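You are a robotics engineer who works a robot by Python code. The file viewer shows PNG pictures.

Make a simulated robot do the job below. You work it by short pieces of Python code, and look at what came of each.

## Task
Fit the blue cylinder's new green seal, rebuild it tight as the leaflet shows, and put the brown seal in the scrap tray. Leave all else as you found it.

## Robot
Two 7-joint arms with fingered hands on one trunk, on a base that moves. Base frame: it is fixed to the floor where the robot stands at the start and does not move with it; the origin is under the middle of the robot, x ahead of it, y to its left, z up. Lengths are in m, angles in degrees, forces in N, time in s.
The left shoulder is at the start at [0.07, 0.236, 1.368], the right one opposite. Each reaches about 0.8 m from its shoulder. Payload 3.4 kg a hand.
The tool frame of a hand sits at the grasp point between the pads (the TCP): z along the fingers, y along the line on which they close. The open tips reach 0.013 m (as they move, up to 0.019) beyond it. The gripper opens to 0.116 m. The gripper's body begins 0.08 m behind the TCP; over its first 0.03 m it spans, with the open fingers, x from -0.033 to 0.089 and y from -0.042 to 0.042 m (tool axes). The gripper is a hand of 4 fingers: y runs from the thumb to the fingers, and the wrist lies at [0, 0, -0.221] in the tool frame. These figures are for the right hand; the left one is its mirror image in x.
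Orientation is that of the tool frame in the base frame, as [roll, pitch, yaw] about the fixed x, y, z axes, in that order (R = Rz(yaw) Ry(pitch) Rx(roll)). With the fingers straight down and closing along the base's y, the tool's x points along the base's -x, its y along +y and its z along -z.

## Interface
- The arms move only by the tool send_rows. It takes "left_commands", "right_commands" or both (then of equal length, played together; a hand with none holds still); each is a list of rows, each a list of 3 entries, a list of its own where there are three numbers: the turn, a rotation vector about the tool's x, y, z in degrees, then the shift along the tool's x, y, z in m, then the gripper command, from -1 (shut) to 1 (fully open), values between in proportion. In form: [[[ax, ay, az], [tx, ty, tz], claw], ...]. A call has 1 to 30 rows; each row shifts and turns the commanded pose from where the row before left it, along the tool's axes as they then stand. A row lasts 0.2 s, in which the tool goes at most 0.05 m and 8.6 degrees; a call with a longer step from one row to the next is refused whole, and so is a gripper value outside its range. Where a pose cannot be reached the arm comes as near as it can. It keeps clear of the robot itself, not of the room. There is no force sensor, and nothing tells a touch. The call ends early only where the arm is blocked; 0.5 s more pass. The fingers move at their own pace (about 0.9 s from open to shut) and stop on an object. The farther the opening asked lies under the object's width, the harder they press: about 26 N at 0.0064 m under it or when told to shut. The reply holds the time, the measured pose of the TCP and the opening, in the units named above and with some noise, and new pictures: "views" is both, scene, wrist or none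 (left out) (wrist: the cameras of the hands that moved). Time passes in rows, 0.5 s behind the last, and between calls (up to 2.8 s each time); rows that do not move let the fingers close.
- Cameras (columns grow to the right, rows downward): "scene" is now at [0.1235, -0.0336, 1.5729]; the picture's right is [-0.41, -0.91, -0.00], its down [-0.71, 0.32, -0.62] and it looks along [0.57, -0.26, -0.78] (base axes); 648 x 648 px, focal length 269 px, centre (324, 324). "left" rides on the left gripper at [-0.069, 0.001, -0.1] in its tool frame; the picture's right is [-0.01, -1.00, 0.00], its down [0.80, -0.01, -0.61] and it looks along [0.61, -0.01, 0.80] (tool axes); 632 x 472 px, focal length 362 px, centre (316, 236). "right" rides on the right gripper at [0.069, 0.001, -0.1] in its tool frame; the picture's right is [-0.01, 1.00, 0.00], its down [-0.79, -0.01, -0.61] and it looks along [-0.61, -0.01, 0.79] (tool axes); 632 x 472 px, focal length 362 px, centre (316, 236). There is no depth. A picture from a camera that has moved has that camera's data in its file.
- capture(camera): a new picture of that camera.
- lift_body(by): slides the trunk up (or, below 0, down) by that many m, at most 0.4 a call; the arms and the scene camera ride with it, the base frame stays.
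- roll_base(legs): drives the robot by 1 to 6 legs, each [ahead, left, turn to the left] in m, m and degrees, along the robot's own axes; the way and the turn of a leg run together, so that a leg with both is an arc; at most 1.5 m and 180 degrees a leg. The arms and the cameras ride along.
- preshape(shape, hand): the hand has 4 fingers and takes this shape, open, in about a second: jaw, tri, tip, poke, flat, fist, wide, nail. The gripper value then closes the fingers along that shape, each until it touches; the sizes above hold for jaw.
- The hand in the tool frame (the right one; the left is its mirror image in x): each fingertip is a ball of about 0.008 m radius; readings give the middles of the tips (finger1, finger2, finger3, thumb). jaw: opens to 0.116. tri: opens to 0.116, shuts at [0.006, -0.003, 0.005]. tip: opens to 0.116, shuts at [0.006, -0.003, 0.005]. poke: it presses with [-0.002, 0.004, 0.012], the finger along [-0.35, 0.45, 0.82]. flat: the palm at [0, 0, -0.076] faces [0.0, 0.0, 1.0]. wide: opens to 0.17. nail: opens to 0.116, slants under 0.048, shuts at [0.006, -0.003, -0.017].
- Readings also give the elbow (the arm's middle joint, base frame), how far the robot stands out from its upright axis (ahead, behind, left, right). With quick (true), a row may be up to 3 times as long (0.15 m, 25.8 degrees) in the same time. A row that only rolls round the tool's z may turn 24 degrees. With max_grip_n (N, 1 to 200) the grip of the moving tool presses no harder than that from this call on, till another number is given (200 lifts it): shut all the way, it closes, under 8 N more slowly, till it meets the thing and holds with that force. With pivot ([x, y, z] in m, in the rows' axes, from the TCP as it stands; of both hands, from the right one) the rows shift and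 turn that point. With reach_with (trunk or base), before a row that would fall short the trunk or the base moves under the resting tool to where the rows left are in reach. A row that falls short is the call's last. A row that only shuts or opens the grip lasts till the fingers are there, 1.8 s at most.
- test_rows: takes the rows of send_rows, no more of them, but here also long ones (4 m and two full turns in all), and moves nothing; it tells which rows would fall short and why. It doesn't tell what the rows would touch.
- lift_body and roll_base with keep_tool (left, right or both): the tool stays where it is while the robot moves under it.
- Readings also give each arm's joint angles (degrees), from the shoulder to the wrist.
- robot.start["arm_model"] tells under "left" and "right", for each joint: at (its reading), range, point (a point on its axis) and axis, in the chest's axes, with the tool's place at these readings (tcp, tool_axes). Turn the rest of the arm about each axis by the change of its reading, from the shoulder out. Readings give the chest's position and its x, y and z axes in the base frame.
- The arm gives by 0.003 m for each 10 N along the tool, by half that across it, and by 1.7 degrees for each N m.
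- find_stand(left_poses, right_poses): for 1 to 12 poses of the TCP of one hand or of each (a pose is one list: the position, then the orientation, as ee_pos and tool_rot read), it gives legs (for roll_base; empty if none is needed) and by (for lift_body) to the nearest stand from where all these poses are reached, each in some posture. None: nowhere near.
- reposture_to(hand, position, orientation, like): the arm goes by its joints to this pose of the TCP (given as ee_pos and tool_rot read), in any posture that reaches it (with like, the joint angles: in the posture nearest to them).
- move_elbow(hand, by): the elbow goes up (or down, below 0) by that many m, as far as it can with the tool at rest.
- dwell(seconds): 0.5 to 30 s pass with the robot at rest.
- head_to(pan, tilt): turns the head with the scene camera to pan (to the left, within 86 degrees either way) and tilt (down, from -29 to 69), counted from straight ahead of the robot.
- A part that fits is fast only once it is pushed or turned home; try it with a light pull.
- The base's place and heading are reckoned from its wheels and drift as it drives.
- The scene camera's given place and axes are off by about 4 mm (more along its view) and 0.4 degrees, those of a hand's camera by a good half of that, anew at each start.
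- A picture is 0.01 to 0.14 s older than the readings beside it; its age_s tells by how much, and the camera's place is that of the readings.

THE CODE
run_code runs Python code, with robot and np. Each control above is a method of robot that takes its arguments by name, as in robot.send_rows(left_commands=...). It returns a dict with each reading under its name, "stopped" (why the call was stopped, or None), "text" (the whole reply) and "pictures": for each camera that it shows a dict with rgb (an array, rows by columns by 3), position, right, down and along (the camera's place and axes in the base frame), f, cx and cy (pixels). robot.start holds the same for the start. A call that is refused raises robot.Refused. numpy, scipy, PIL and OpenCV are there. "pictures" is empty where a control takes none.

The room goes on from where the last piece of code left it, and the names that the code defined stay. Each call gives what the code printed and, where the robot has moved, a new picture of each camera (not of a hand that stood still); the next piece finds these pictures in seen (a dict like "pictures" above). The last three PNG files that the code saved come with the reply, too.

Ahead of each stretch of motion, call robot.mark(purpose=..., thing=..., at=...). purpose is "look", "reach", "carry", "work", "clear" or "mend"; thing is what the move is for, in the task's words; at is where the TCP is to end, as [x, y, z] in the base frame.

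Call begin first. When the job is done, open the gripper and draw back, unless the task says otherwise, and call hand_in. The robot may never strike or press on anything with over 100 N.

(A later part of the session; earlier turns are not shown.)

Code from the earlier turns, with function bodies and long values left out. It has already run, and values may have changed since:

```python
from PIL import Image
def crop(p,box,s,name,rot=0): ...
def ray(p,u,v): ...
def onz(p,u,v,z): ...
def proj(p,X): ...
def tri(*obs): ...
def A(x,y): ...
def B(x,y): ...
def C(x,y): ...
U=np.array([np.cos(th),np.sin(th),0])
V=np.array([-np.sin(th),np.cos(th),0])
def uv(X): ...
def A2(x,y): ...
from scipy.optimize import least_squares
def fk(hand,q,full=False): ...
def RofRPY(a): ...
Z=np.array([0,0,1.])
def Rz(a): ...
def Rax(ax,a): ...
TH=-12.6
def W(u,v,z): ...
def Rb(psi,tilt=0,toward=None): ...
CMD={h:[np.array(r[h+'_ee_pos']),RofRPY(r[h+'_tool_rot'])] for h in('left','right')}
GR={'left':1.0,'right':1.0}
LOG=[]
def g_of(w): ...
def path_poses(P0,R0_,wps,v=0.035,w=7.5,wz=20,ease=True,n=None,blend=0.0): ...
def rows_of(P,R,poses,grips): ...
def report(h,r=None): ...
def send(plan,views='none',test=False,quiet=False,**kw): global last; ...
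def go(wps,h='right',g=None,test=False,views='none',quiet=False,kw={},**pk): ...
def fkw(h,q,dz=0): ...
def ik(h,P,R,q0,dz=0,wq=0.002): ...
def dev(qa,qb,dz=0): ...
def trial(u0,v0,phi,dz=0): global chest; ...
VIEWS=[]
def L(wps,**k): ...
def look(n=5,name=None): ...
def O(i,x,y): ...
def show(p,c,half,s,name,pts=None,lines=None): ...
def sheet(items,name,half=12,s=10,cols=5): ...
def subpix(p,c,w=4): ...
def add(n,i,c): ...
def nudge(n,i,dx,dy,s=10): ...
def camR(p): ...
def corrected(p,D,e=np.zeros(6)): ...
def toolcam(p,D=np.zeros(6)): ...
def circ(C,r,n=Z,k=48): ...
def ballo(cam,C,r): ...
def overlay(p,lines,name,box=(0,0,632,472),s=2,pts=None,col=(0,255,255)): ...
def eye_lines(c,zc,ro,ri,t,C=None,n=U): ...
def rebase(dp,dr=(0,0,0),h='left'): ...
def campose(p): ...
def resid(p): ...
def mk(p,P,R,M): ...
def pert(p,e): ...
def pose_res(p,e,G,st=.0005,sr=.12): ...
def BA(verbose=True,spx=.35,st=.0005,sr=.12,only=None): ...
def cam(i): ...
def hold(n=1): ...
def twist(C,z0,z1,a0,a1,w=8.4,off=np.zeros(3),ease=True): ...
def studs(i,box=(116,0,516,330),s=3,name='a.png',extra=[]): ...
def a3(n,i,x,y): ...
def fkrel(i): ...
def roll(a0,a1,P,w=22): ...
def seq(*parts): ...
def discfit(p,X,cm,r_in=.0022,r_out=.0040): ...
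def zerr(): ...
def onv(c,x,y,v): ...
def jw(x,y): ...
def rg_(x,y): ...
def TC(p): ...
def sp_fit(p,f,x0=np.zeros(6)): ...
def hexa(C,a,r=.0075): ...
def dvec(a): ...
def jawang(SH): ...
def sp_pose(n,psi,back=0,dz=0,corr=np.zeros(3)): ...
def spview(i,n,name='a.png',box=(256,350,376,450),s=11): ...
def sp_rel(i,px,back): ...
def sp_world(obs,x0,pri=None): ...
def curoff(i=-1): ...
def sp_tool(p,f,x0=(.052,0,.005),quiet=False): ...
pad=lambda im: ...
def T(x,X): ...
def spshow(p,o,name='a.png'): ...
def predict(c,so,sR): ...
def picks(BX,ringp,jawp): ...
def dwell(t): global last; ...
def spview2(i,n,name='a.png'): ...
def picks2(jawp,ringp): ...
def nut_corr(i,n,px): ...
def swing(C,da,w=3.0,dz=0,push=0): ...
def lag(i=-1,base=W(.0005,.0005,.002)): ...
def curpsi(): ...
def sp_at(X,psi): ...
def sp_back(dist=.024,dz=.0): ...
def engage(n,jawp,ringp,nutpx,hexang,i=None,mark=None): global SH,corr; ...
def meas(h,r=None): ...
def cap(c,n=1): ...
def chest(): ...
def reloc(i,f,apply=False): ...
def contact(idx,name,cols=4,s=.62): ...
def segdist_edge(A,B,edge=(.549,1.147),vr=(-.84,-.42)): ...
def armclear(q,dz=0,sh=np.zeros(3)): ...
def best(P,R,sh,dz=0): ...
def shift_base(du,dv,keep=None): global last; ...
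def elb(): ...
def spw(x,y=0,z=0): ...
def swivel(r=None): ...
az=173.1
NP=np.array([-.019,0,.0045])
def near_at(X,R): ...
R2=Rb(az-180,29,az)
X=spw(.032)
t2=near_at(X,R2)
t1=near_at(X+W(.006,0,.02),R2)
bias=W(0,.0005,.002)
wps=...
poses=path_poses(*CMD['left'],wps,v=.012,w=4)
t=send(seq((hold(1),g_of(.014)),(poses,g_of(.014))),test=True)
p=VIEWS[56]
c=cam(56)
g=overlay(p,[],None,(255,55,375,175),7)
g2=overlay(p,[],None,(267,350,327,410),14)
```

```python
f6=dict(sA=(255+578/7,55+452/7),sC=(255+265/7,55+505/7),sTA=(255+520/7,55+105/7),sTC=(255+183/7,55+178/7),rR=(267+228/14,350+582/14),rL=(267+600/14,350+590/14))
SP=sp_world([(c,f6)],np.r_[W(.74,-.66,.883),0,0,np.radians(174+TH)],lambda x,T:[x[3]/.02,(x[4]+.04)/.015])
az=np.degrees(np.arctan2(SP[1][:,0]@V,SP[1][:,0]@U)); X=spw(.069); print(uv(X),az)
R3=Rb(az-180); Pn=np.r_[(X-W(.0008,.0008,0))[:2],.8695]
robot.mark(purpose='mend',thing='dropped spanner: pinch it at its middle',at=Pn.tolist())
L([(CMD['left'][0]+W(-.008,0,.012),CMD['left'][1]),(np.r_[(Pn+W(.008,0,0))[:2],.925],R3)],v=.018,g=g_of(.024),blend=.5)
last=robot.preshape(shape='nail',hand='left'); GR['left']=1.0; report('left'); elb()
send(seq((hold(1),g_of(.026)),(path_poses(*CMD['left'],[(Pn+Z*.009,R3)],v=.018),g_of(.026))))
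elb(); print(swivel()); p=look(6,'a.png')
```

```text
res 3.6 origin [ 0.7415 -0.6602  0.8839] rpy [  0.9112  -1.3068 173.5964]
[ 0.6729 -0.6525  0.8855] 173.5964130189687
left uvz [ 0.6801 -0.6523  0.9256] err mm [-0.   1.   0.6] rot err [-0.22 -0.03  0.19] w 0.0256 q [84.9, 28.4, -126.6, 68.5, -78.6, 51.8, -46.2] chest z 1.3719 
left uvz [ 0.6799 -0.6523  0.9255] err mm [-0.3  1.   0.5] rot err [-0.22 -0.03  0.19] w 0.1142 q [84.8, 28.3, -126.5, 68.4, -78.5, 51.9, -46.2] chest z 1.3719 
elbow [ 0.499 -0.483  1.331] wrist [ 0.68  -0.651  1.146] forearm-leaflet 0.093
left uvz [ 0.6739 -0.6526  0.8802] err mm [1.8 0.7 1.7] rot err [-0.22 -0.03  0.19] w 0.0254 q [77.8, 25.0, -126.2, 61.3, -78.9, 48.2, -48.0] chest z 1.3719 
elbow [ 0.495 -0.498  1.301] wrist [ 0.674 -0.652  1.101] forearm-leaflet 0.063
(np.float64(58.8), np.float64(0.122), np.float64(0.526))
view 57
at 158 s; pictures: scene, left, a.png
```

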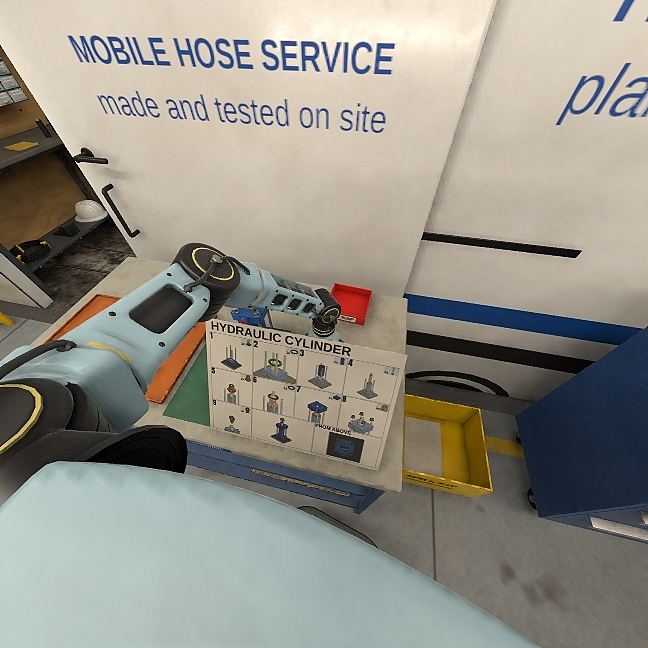

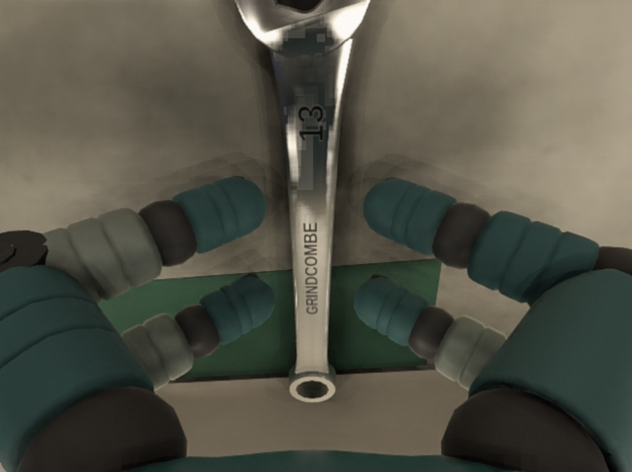

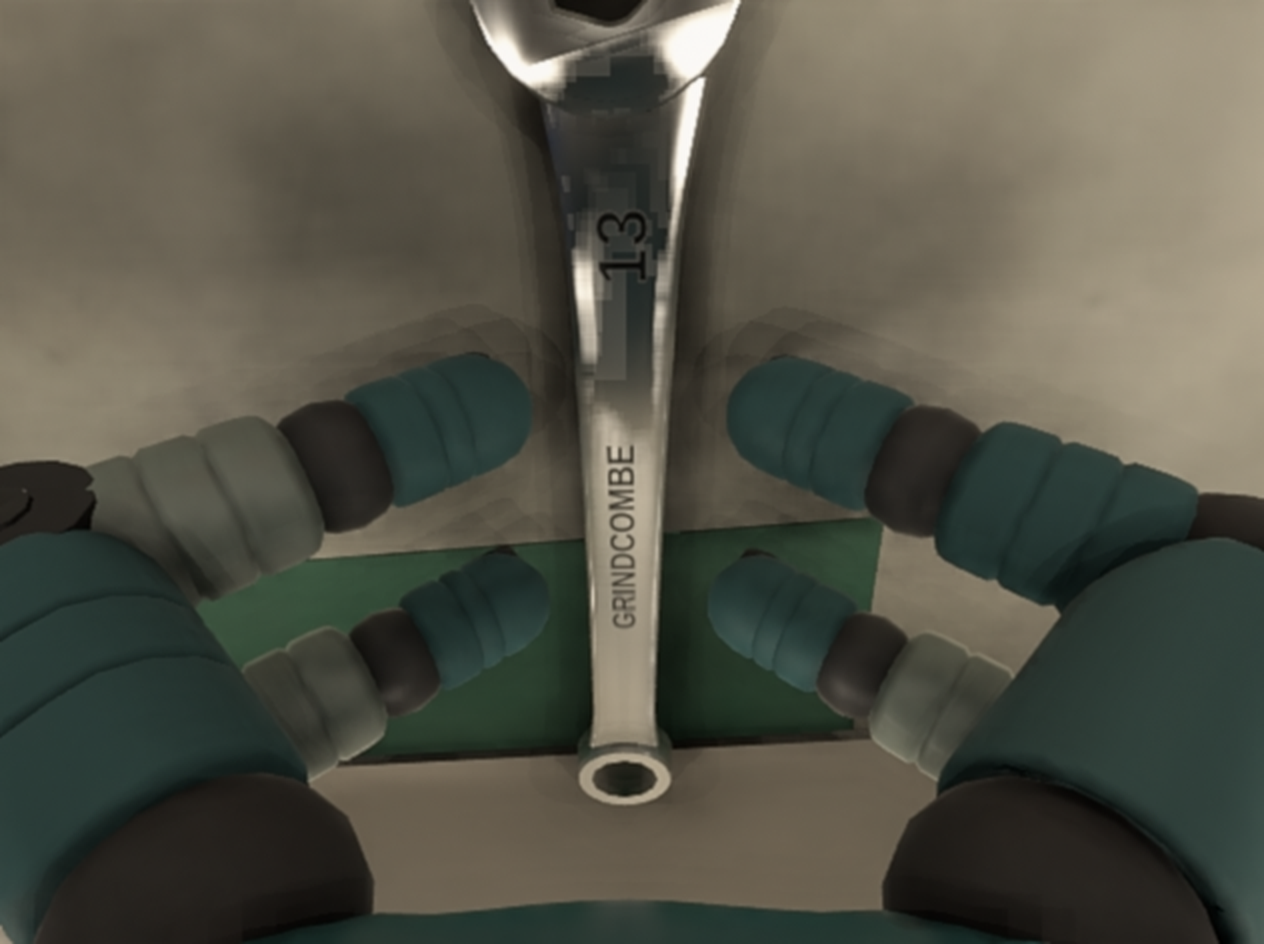

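```python
P0,R0c=CMD['left']; Pn=P0+R0c@np.array([-.0025,.001,0]); Pn[2]=.8785
psi0=curpsi(); print(psi0)
up=path_poses(P0,R0c,[(Pn+Z*.012,R0c)],n=1)
rl=roll(psi0,psi0+180,Pn+Z*.012)
dn=[(Pn,Rb(psi0+180))]
t=send(seq((up+rl+dn,g_of(.026))),test=True)
if 'every row' in t['text']:
    send(seq((up+rl+dn+dn,g_of(.026)))); elb(); print(swivel()); p=look(6,'a.png')
```

```text
-6.40358698103131
every row is in reach
left fingertips at the last pose, as now bent (base frame): [[0.492, -0.798, 0.898], [0.528, -0.81, 0.898], [0.541, -0.77, 0.898], [0.505, -0.758, 0.898]]
left uvz [ 0.6765 -0.6529  0.8813] err mm [ 1.8 -0.3  2.8] rot err [-0.19  0.06  0.09] w 0.0254 q [76.5, 24.9, -124.3, 59.7, -79.8, 49.2, 130.9] chest z 1.3725 
elbow [ 0.493 -0.498  1.293] wrist [ 0.677 -0.652  1.102] forearm-leaflet 0.061
(np.float64(60.3), np.float64(0.118), np.float64(0.529))
view 58
at 160 s; pictures: scene, left, a.png
```

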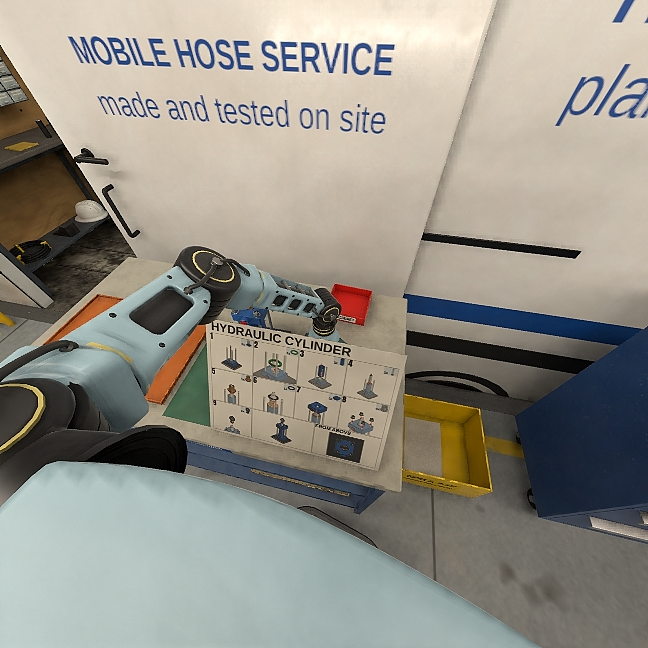

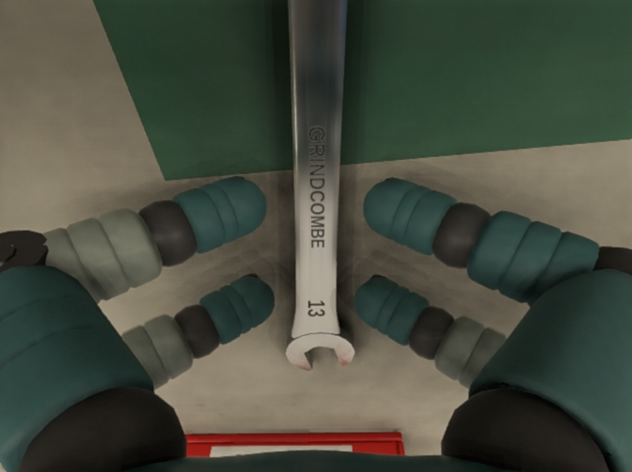

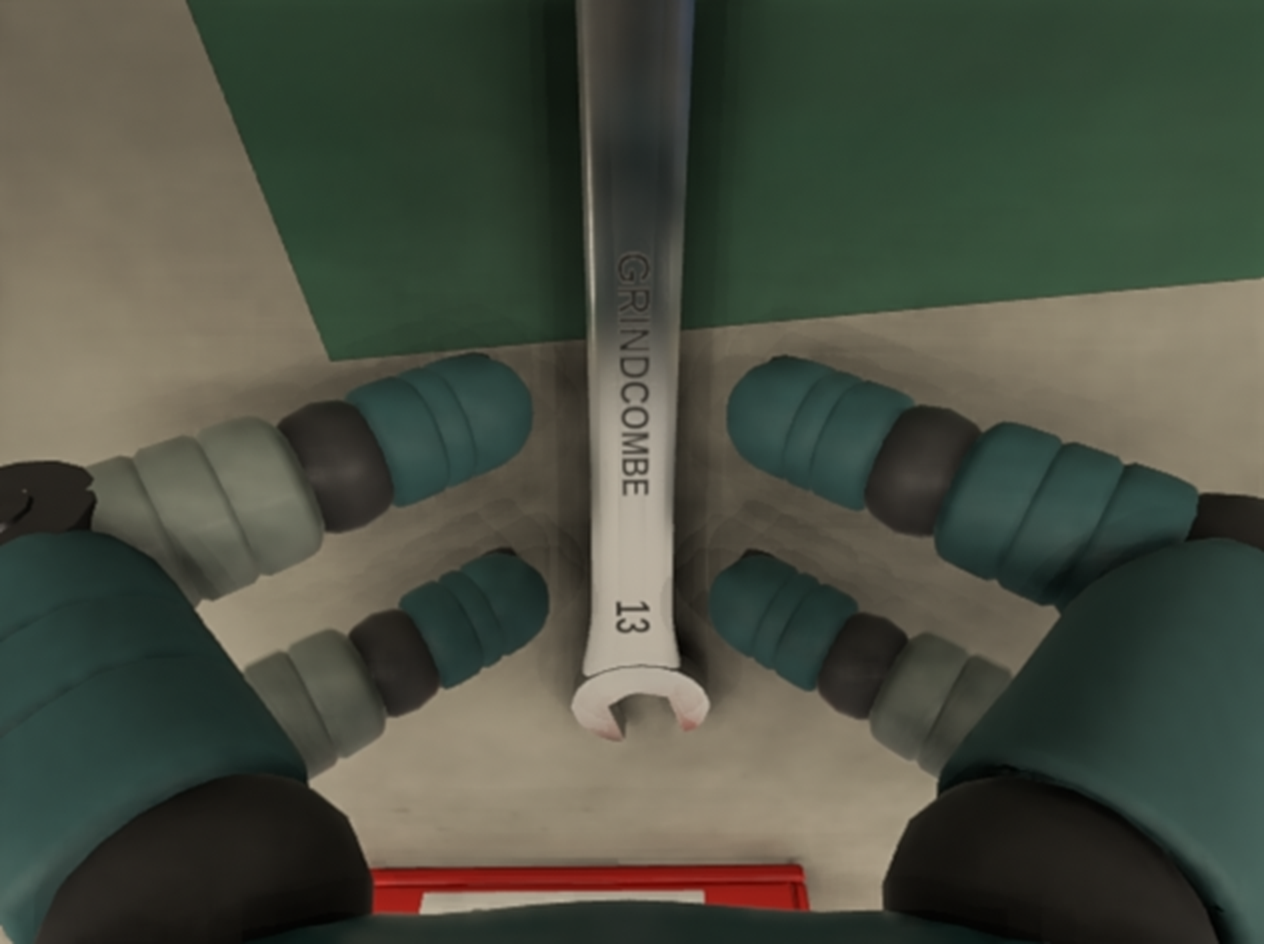

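```python
P0,R0c=CMD['left']; Pn=P0+R0c@np.array([-.003,-.0003,0]); Pn[2]=.8692
L([(Pn,R0c)],n=2,g=g_of(.024),quiet=True); report('left'); print(last['left_fingertips'])
send(seq((hold(1),-1.0)),max_grip_n=5); print(last['left_fingertips'])
L([(Pn+Z*.024,R0c)],n=3,ease=False); print(last['left_fingertips']); elb()
p=look(4,'a.png')
```

```text
left uvz [ 0.6728 -0.6515  0.8726] err mm [1.  0.5 3.4] rot err [-0.35 -0.09 -0.12] w 0.0236 q [75.5, 24.6, -124.5, 59.3, -80.2, 48.3, 131.0] chest z 1.3725 
[[-0.0189, 0.0201, -0.0166], [0.0186, 0.0202, -0.0175], [0.0195, -0.0196, -0.0163], [-0.0196, -0.0202, -0.0167]]
left uvz [ 0.6729 -0.6512  0.8731] err mm [1.1 0.8 3.9] rot err [-0.35 -0.09 -0.12] w 0.0069 q [75.5, 24.6, -124.4, 59.2, -80.2, 48.3, 131.0] chest z 1.372 
[[-0.0193, 0.0131, -0.0168], [0.0188, 0.0127, -0.0172], [0.0189, -0.0117, -0.0168], [-0.0196, -0.0116, -0.0163]]
left uvz [ 0.6717 -0.6523  0.8973] err mm [-0.1 -0.3  4.1] rot err [-0.25 -0.12 -0.01] w 0.0 q [79.5, 27.3, -124.9, 65.2, -81.3, 49.8, 133.6] chest z 1.372 
[[-0.0196, 0.007, -0.0173], [0.0195, 0.0072, -0.0177], [0.0191, -0.0068, -0.0165], [-0.019, -0.0072, -0.0165]]
elbow [ 0.496 -0.487  1.311] wrist [ 0.671 -0.651  1.118] forearm-leaflet 0.071
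view 59
at 163 s; pictures: scene, left, a.png
```

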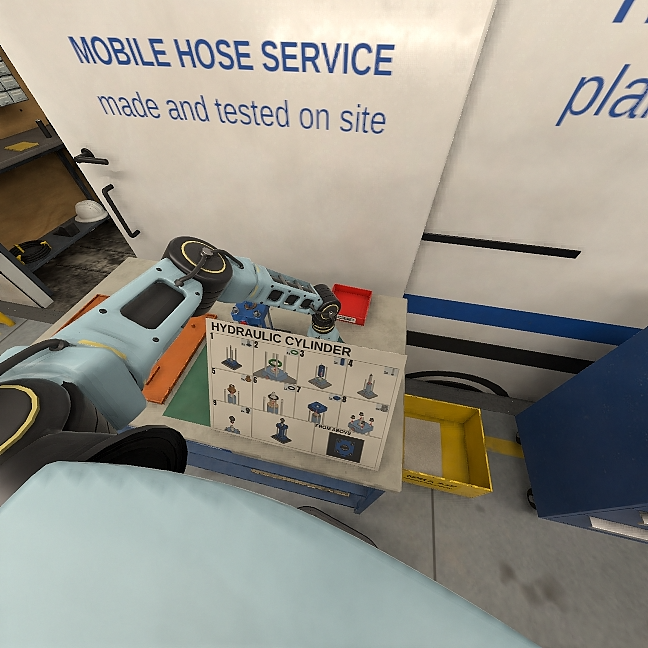

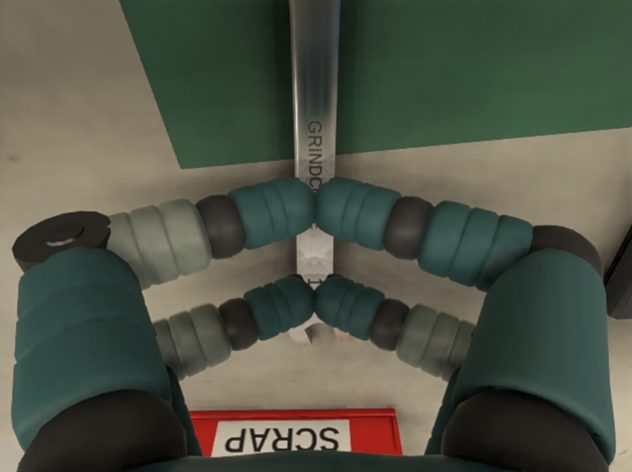

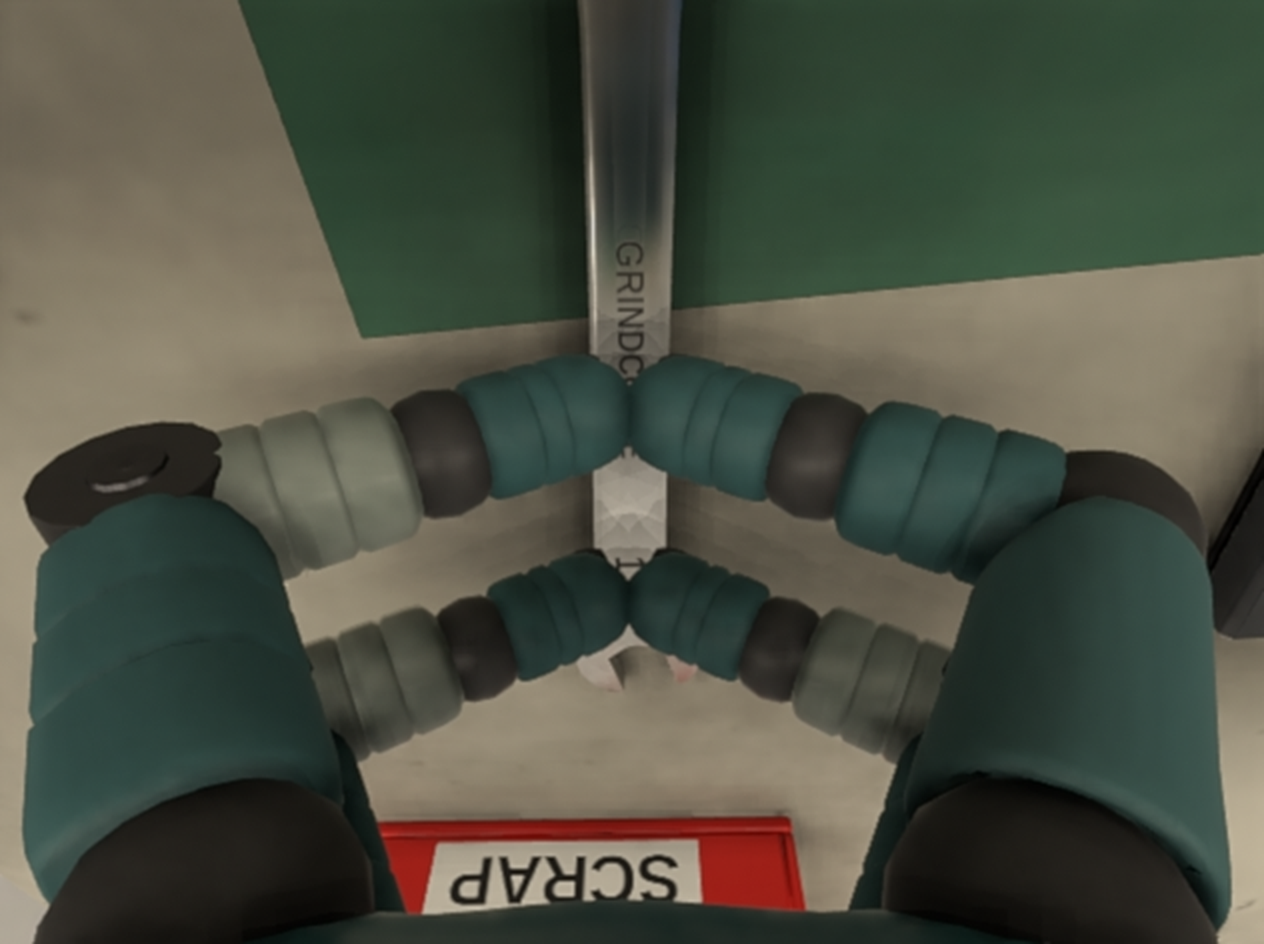

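```python
for k in(25,26,27,28,29): r_=LOG[k][1]; print(k,round(LOG[k][0]['left'][0][2],4),r_['left_ee_pos'][2],r_['left_fingertips'])
for i in(19,20,21,57,58,59): print(i,round(VIEWS[i]['cmd'][0][2],4),round(campose(VIEWS[i])[0][2],4),round(VIEWS[i]['meas'][0][2],4))
for i in(57,58,59): VIEWS[i]['load']=8
obs=[(cam(57),*subpix(VIEWS[57],(441,259.5))),(cam(58),*subpix(VIEWS[58],(165,180))),(cam(59),*subpix(VIEWS[59],(181,169)))]
print([o[1:] for o in obs]); X,e=tri(*obs); print(uv(X),e)
for i in (20,21,23):
    pass
ims=[overlay(VIEWS[i],[],None,(200,150,430,350),3.3) for i in(58,59,19,21)]
Image.fromarray(np.clip(np.vstack([np.hstack(ims[:2]),np.hstack(ims[2:])])*1.3,0,255).astype(np.uint8)).save('a.png')
```

```text
25 0.8818 0.8819 [[-0.0195, 0.0205, -0.017], [0.0191, 0.0196, -0.0176], [0.0198, -0.0192, -0.0176], [-0.0187, -0.0187, -0.0168]]
26 0.8753 0.8777 [[-0.0184, 0.0184, -0.0172], [0.0191, 0.0196, -0.0176], [0.0198, -0.0192, -0.0176], [-0.0187, -0.0187, -0.0168]]
27 0.8753 0.8778 [[-0.0187, 0.0129, -0.0171], [0.0184, 0.0138, -0.017], [0.0189, -0.0111, -0.0172], [-0.019, -0.0108, -0.0165]]
28 0.8993 0.9003 [[-0.0185, 0.0102, -0.0187], [0.0186, 0.0099, -0.0188], [0.0191, -0.0102, -0.0189], [-0.0186, -0.0105, -0.018]]
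29 0.9053 0.9081 [[-0.0191, 0.0099, -0.0185], [0.0184, 0.0102, -0.0181], [0.0189, -0.0097, -0.0186], [-0.0186, -0.0094, -0.0193]]
19 0.8818 0.8824 0.8819
20 0.8753 0.878 0.8778
21 0.8993 0.9002 0.9003
57 0.8785 0.881 0.8802
58 0.8785 0.8807 0.8813
59 0.8932 0.8963 0.8973
[(442.2336730957031, 262.2590637207031), (164.96615600585938, 180.82601928710938), (181.17584228515625, 169.4221954345703)]
[ 0.654  -0.6964  0.8827] [0.0002, 0.0004, 0.0003]
at 163 s; pictures: a.png
```

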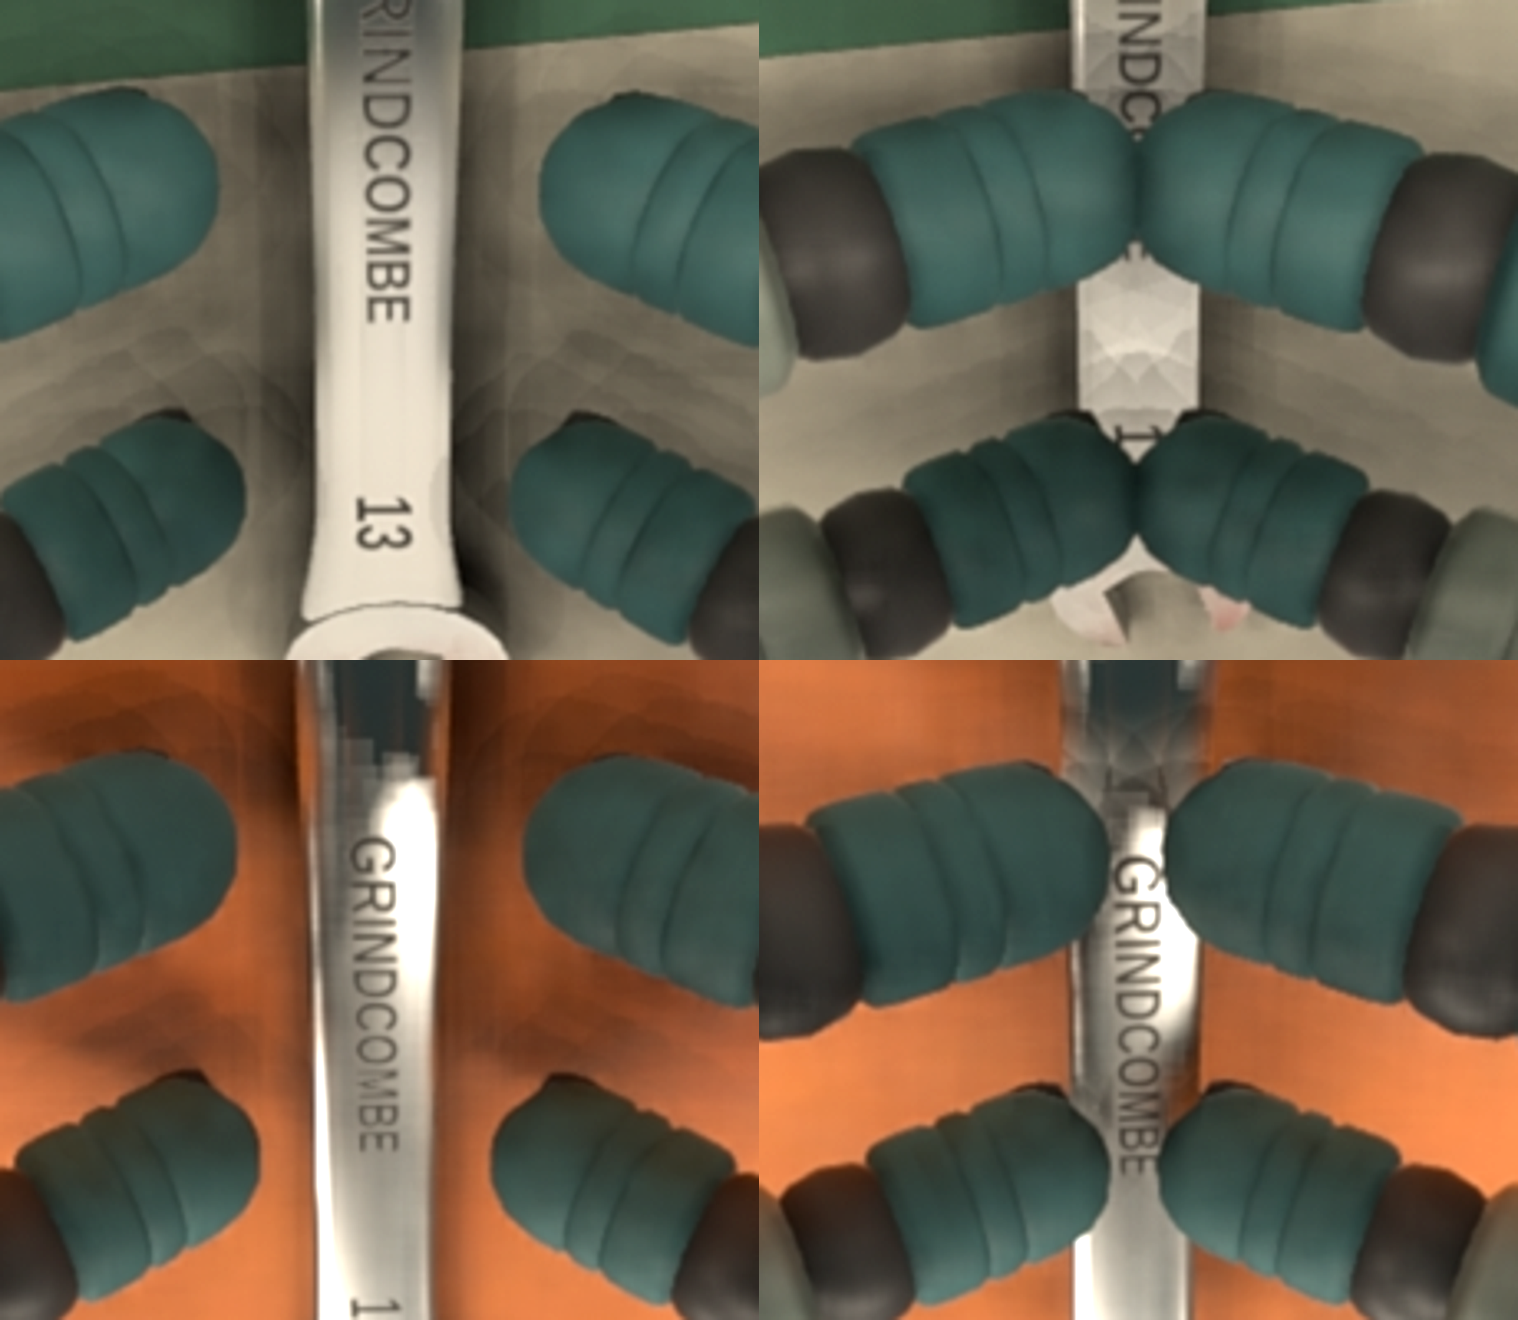

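```python
ims=[]
for i,(x,y) in[(20,(316,398)),(21,(316,395)),(58,(320,352))]:
    ims.append(np.vstack([overlay(VIEWS[i],[],None,(x-37,y-50,x+37,y+24),7),overlay(VIEWS[i],[],None,(280,0,354,74),7) if i<50 else overlay(VIEWS[i],[],None,(280,110,354,184),7)]))
Image.fromarray(np.hstack(ims)).save('a.png')
```

```text
at 163 s; pictures: a.png
```

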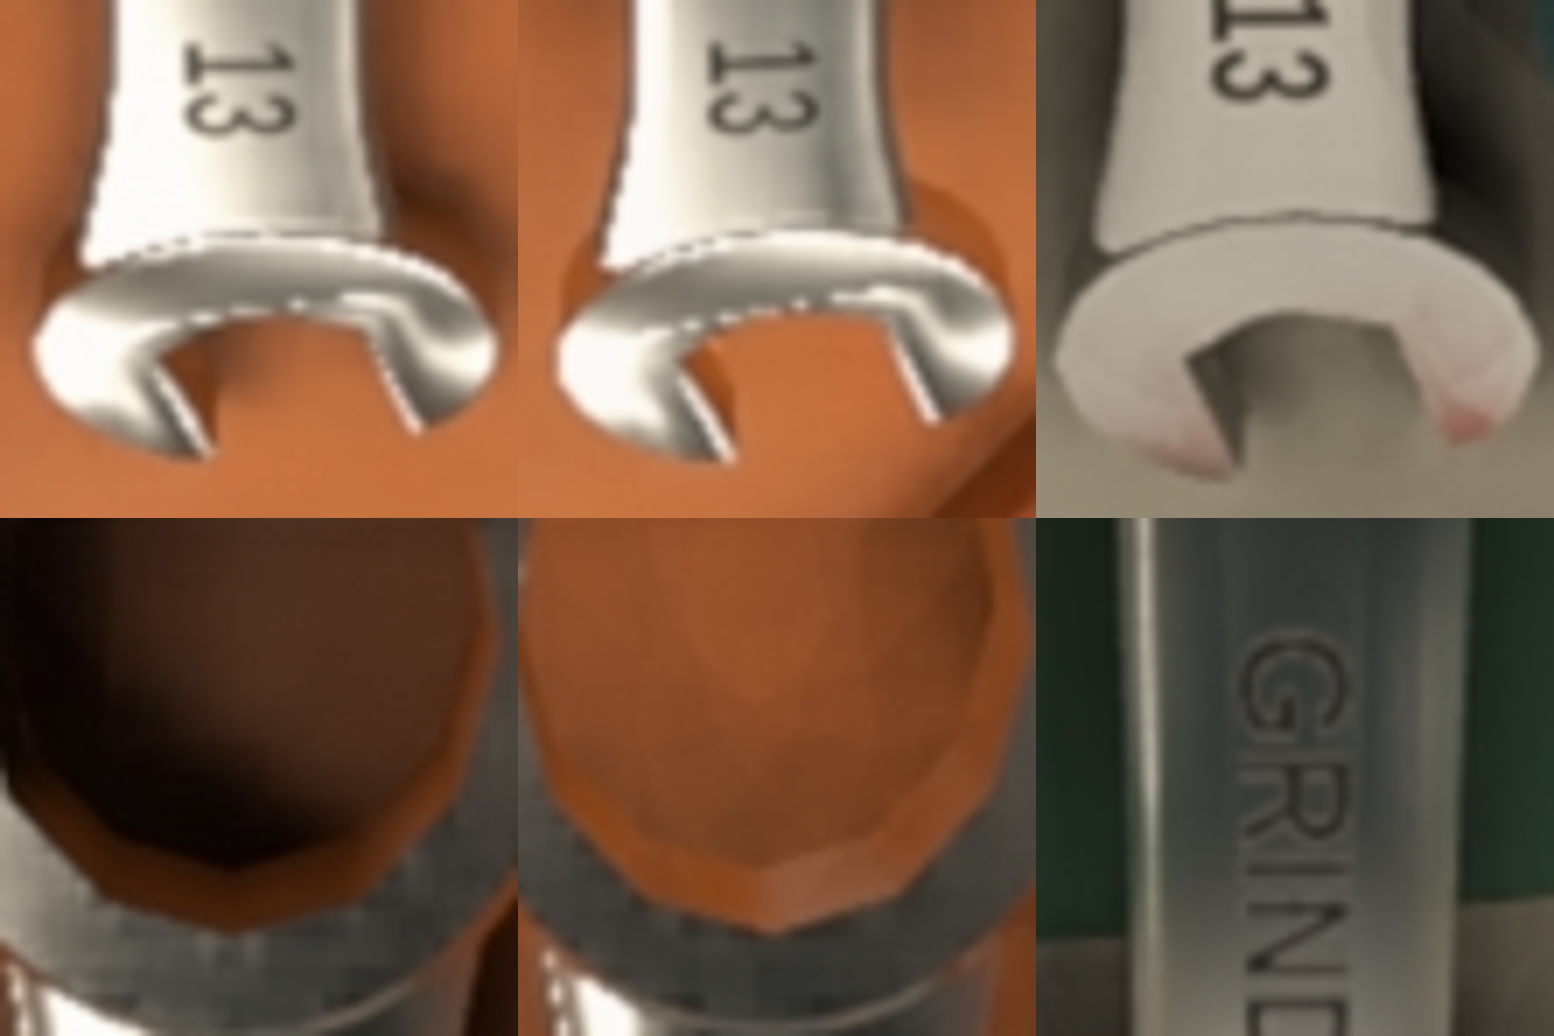

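```python
def cp(x0,y0,ox,oy,d): return {k:(x0+(x-ox)/7,y0+(y-oy)/7) for k,(x,y) in d.items()}
a=cp(279,348,0,0,dict(sA=(158,358),sC=(368,325),sTA=(210,457),sTC=(420,433),s1=(187,45))); a.update(cp(280,0,0,518,dict(rN=(235,935),rR=(499,645))))
s20=sp_tool(VIEWS[20],a,(.085,0,-.012))
a=cp(279,345,518,0,dict(sA=(680,362),sC=(885,320),sTA=(735,462),sTC=(935,422),s1=(710,43))); a.update(cp(280,0,0,518,dict(rN=(775-518,935),rR=(1031-518,640))))
s21=sp_tool(VIEWS[21],a,(.085,0,-.012))
a=cp(283,302,1036,0,dict(sA=(1185,358),sC=(1393,325),sTA=(1238,475),sTC=(1447,443))); a.update(cp(280,110,1036,518,dict(G=(1296,636))))
s58=sp_tool(VIEWS[58],a,(.065,0,-.004))
print(VIEWS[58]['meas'][0][2],campose(VIEWS[58])[0][2])
```

```text
origin mm [ 89.1   1.1 -11.4] rot [0.3 0.7 0.3] res px 1.0 mid-plane z at far/near pair [-10.6 -10.1] nut [ 0.089  -0.0025 -0.0138] jaw 14.2
origin mm [89.3  1.1 -9.9] rot [-2.8  0.8  0.4] res px 1.5 mid-plane z at far/near pair [-9.  -8.4] nut [ 0.0893 -0.0027 -0.0121] jaw 14.1
origin mm [67.   0.2 -2.8] rot [-0.3 -0.8  0.2] res px 1.0 mid-plane z at far/near pair [-3.5 -4. ] nut [ 0.067  -0.0035 -0.0052] jaw 14.3
0.8813 0.8807116903692116
at 163 s; pictures: none, as the robot has not moved
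```

```python
psi0=curpsi(); R4=Rb(psi0,1.0,psi0); Pn=CMD['left'][0]+CMD['left'][1]@np.array([-.003,0,0]); Pn[2]=.8730
send(seq((hold(1),g_of(.024)),(path_poses(*CMD['left'],[(Pn,R4)],n=3,ease=False),g_of(.024))))
p=look(6); i=len(VIEWS)-1
Image.fromarray(np.hstack([overlay(p,[],None,(283,315,357,389),10),overlay(p,[],None,(280,110,354,184),10)])).save('a.png'); print(campose(p)[0][2],last['left_fingertips'])
```

```text
left uvz [ 0.6688 -0.6524  0.8759] err mm [ 0.  -0.7  2.9] rot err [-0.53  0.29 -0.1 ] w 0.0244 q [75.7, 25.2, -123.8, 59.9, -79.5, 49.6, 130.4] chest z 1.372 
view 60
0.8748506776236046 [[-0.0189, 0.0195, -0.0176], [0.0187, 0.0193, -0.0181], [0.0186, -0.0197, -0.0171], [-0.0188, -0.0201, -0.0181]]
at 165 s; pictures: scene, left, a.png
```

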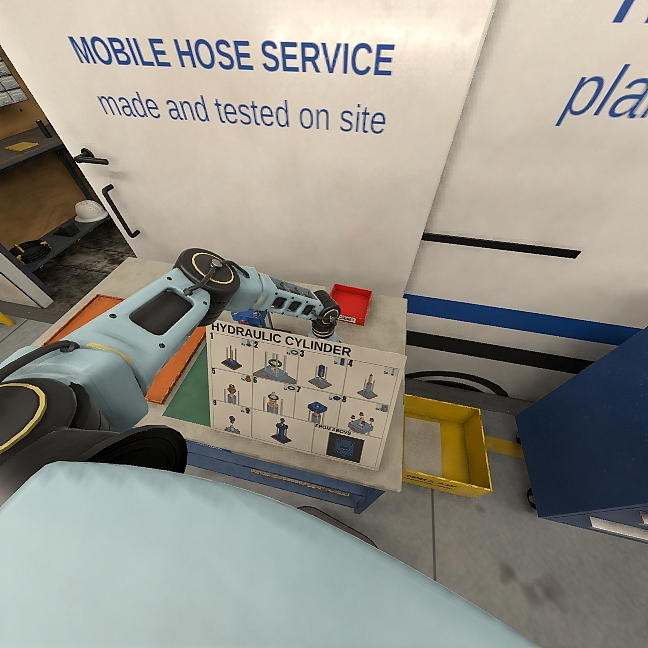

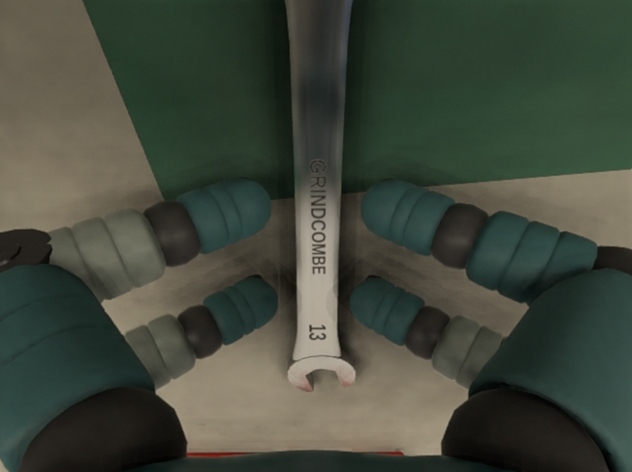

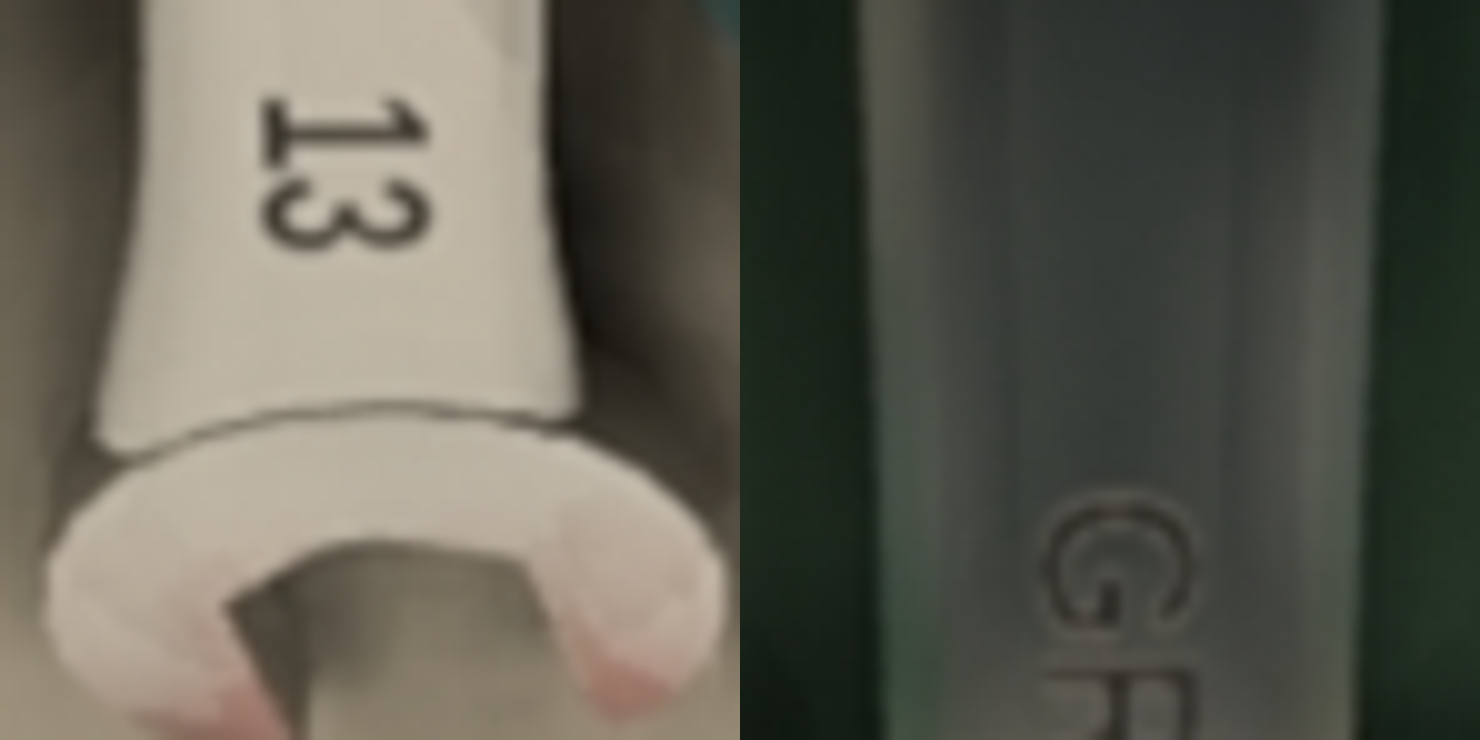

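```python
a={k:(283+x/10,315+y/10) for k,(x,y) in dict(sA=(225,603),sC=(527,560),sTC=(603,722),s1=(264,100)).items()}; a['G']=(280+(1122-740)/10,110+50.0)
s60=sp_tool(VIEWS[60],a,(.073,0,-.009))
# joint fit with views 58 and 59
for i in(58,60): VIEWS[i]['load']=8
a58=cp(283,302,1036,0,dict(sA=(1185,358),sC=(1393,325),sTA=(1238,475),sTC=(1447,443))); a58.update(cp(280,110,1036,518,dict(G=(1296,636))))
SP=sp_world([(cam(58),a58),(cam(60),a)],np.r_[W(.74,-.66,.883),0,0,np.radians(174+TH)],lambda x,T:[x[3]/.02,(x[4]+.025)/.01])
c=cam(60); print((c['R'].T@(spw(.053)-c['P'])*1000).round(1),(c['R'].T@(spw(.091)-c['P'])*1000).round(1))
```

```text
origin mm [77.  -0.5 -7.4] rot [-0.1  2.4  0.1] res px 0.8 mid-plane z at far/near pair [-4.9 -3.3] nut [ 0.0769 -0.0041 -0.0098] jaw 14.5
res 4.5 origin [ 0.7444 -0.6604  0.8818] rpy [  0.271    1.1197 173.4449]
[23.7 -0.3 -5.9] [-14.2  -0.3  -4.5]
at 165 s; pictures: none, as the robot has not moved
```

```python
ims=[]
for i,y0 in[(19,190),(20,200),(21,200),(58,115),(60,148)]:
    im=overlay(VIEWS[i],[],None,(288,y0,346,y0+140),5.5).astype(float); im=255*(im/255)**.7
    ims.append(im.astype(np.uint8))
Image.fromarray(np.hstack(ims)).save('a.png')
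```

```text
at 165 s; pictures: a.png
```

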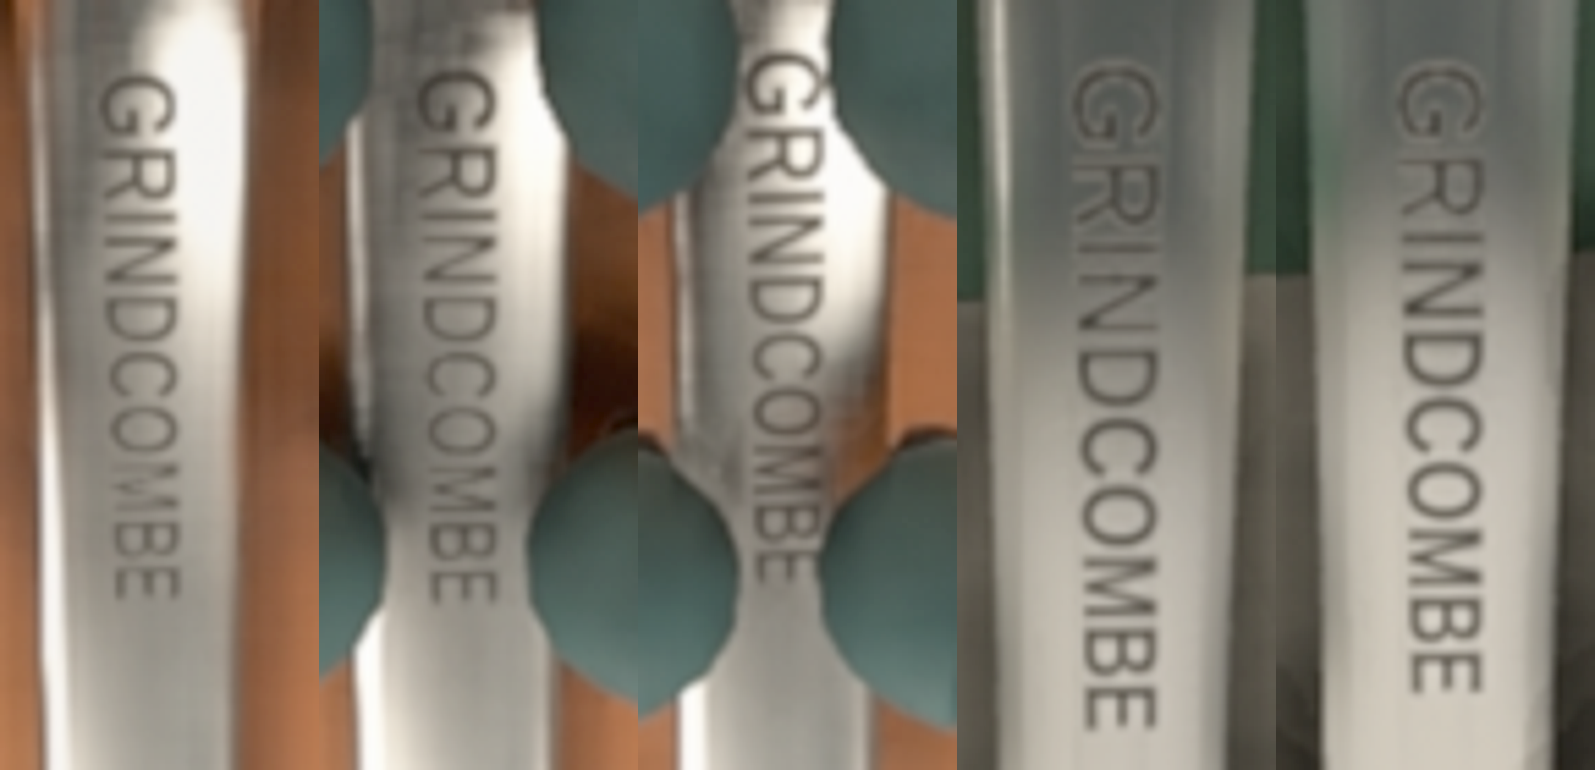

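```python
def letter(i,yG,yE,slope=0,x=316):
    tc=TC(VIEWS[i]); o,d1=ray(tc,x,yG); o,d2=ray(tc,x,yE)
    def f(t): A=o+d1*t[0]; B=o+d2*t[1]; return [np.linalg.norm(A-B)-.0401,(B-A)[2]-.0401*np.sin(np.radians(slope))]
    t=least_squares(f,[.1,.12]).x; A=o+d1*t[0]; B=o+d2*t[1]; return (A*1000).round(1)[[0,2]],(B*1000).round(1)[[0,2]]
for i,y0,g_,e_,sl in[(19,190,75,600,-1),(20,200,70,605,-1),(21,200,52,583,-1),(58,115,66,730,1.3),(60,148,64,694,.3)]:
    print(i,letter(i,y0+g_/5.5,y0+e_/5.5,sl),round(campose(VIEWS[i])[0][2],4))
```

```text
19 (array([-13.3,  -8.5]), array([26.8, -9.2])) 0.8824
20 (array([-13.8, -14. ]), array([ 26.3, -14.7])) 0.878
21 (array([-13.6, -12. ]), array([ 26.5, -12.7])) 0.9002
58 (array([-36.9,  -9.7]), array([ 3.2, -8.8])) 0.8807
60 (array([-30. , -14.1]), array([ 10. , -13.9])) 0.8749
at 165 s; pictures: none, as the robot has not moved
```

```python
P0,R4=CMD['left']; Pn=P0+R4@np.array([.003,-.0006,0])+Z*.0006
L([(Pn,R4)],n=1,quiet=True)
send(seq((hold(1),-1.0)),max_grip_n=5); print(last['left_fingertips'])
send(seq(([(Pn+Z*z,R4) for z in(0,.002,.006,.013,.021)],-1.0))); print(last['left_fingertips'])
p=look(4,'a.png')
```

```text
left uvz [ 0.672 -0.652  0.878] err mm [ 0.2 -0.6  4.5] rot err [-0.51  0.07 -0.01] w 0.003 q [75.7, 25.0, -123.5, 59.1, -79.2, 49.9, 129.7] chest z 1.3719 
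[[-0.0194, 0.0102, -0.0169], [0.0188, 0.011, -0.0167], [0.0197, -0.0104, -0.0178], [-0.0193, -0.008, -0.0174]]
left uvz [ 0.6715 -0.6519  0.896 ] err mm [-0.4 -0.5  1.5] rot err [-0.44  0.26 -0.21] w 0.003 q [79.0, 27.2, -123.8, 64.0, -80.0, 51.2, 131.9] chest z 1.3726 
[[-0.0194, 0.0102, -0.0169], [0.0188, 0.011, -0.0167], [0.0197, -0.0104, -0.0178], [-0.0193, -0.008, -0.0174]]
view 61
at 169 s; pictures: scene, left, a.png
```

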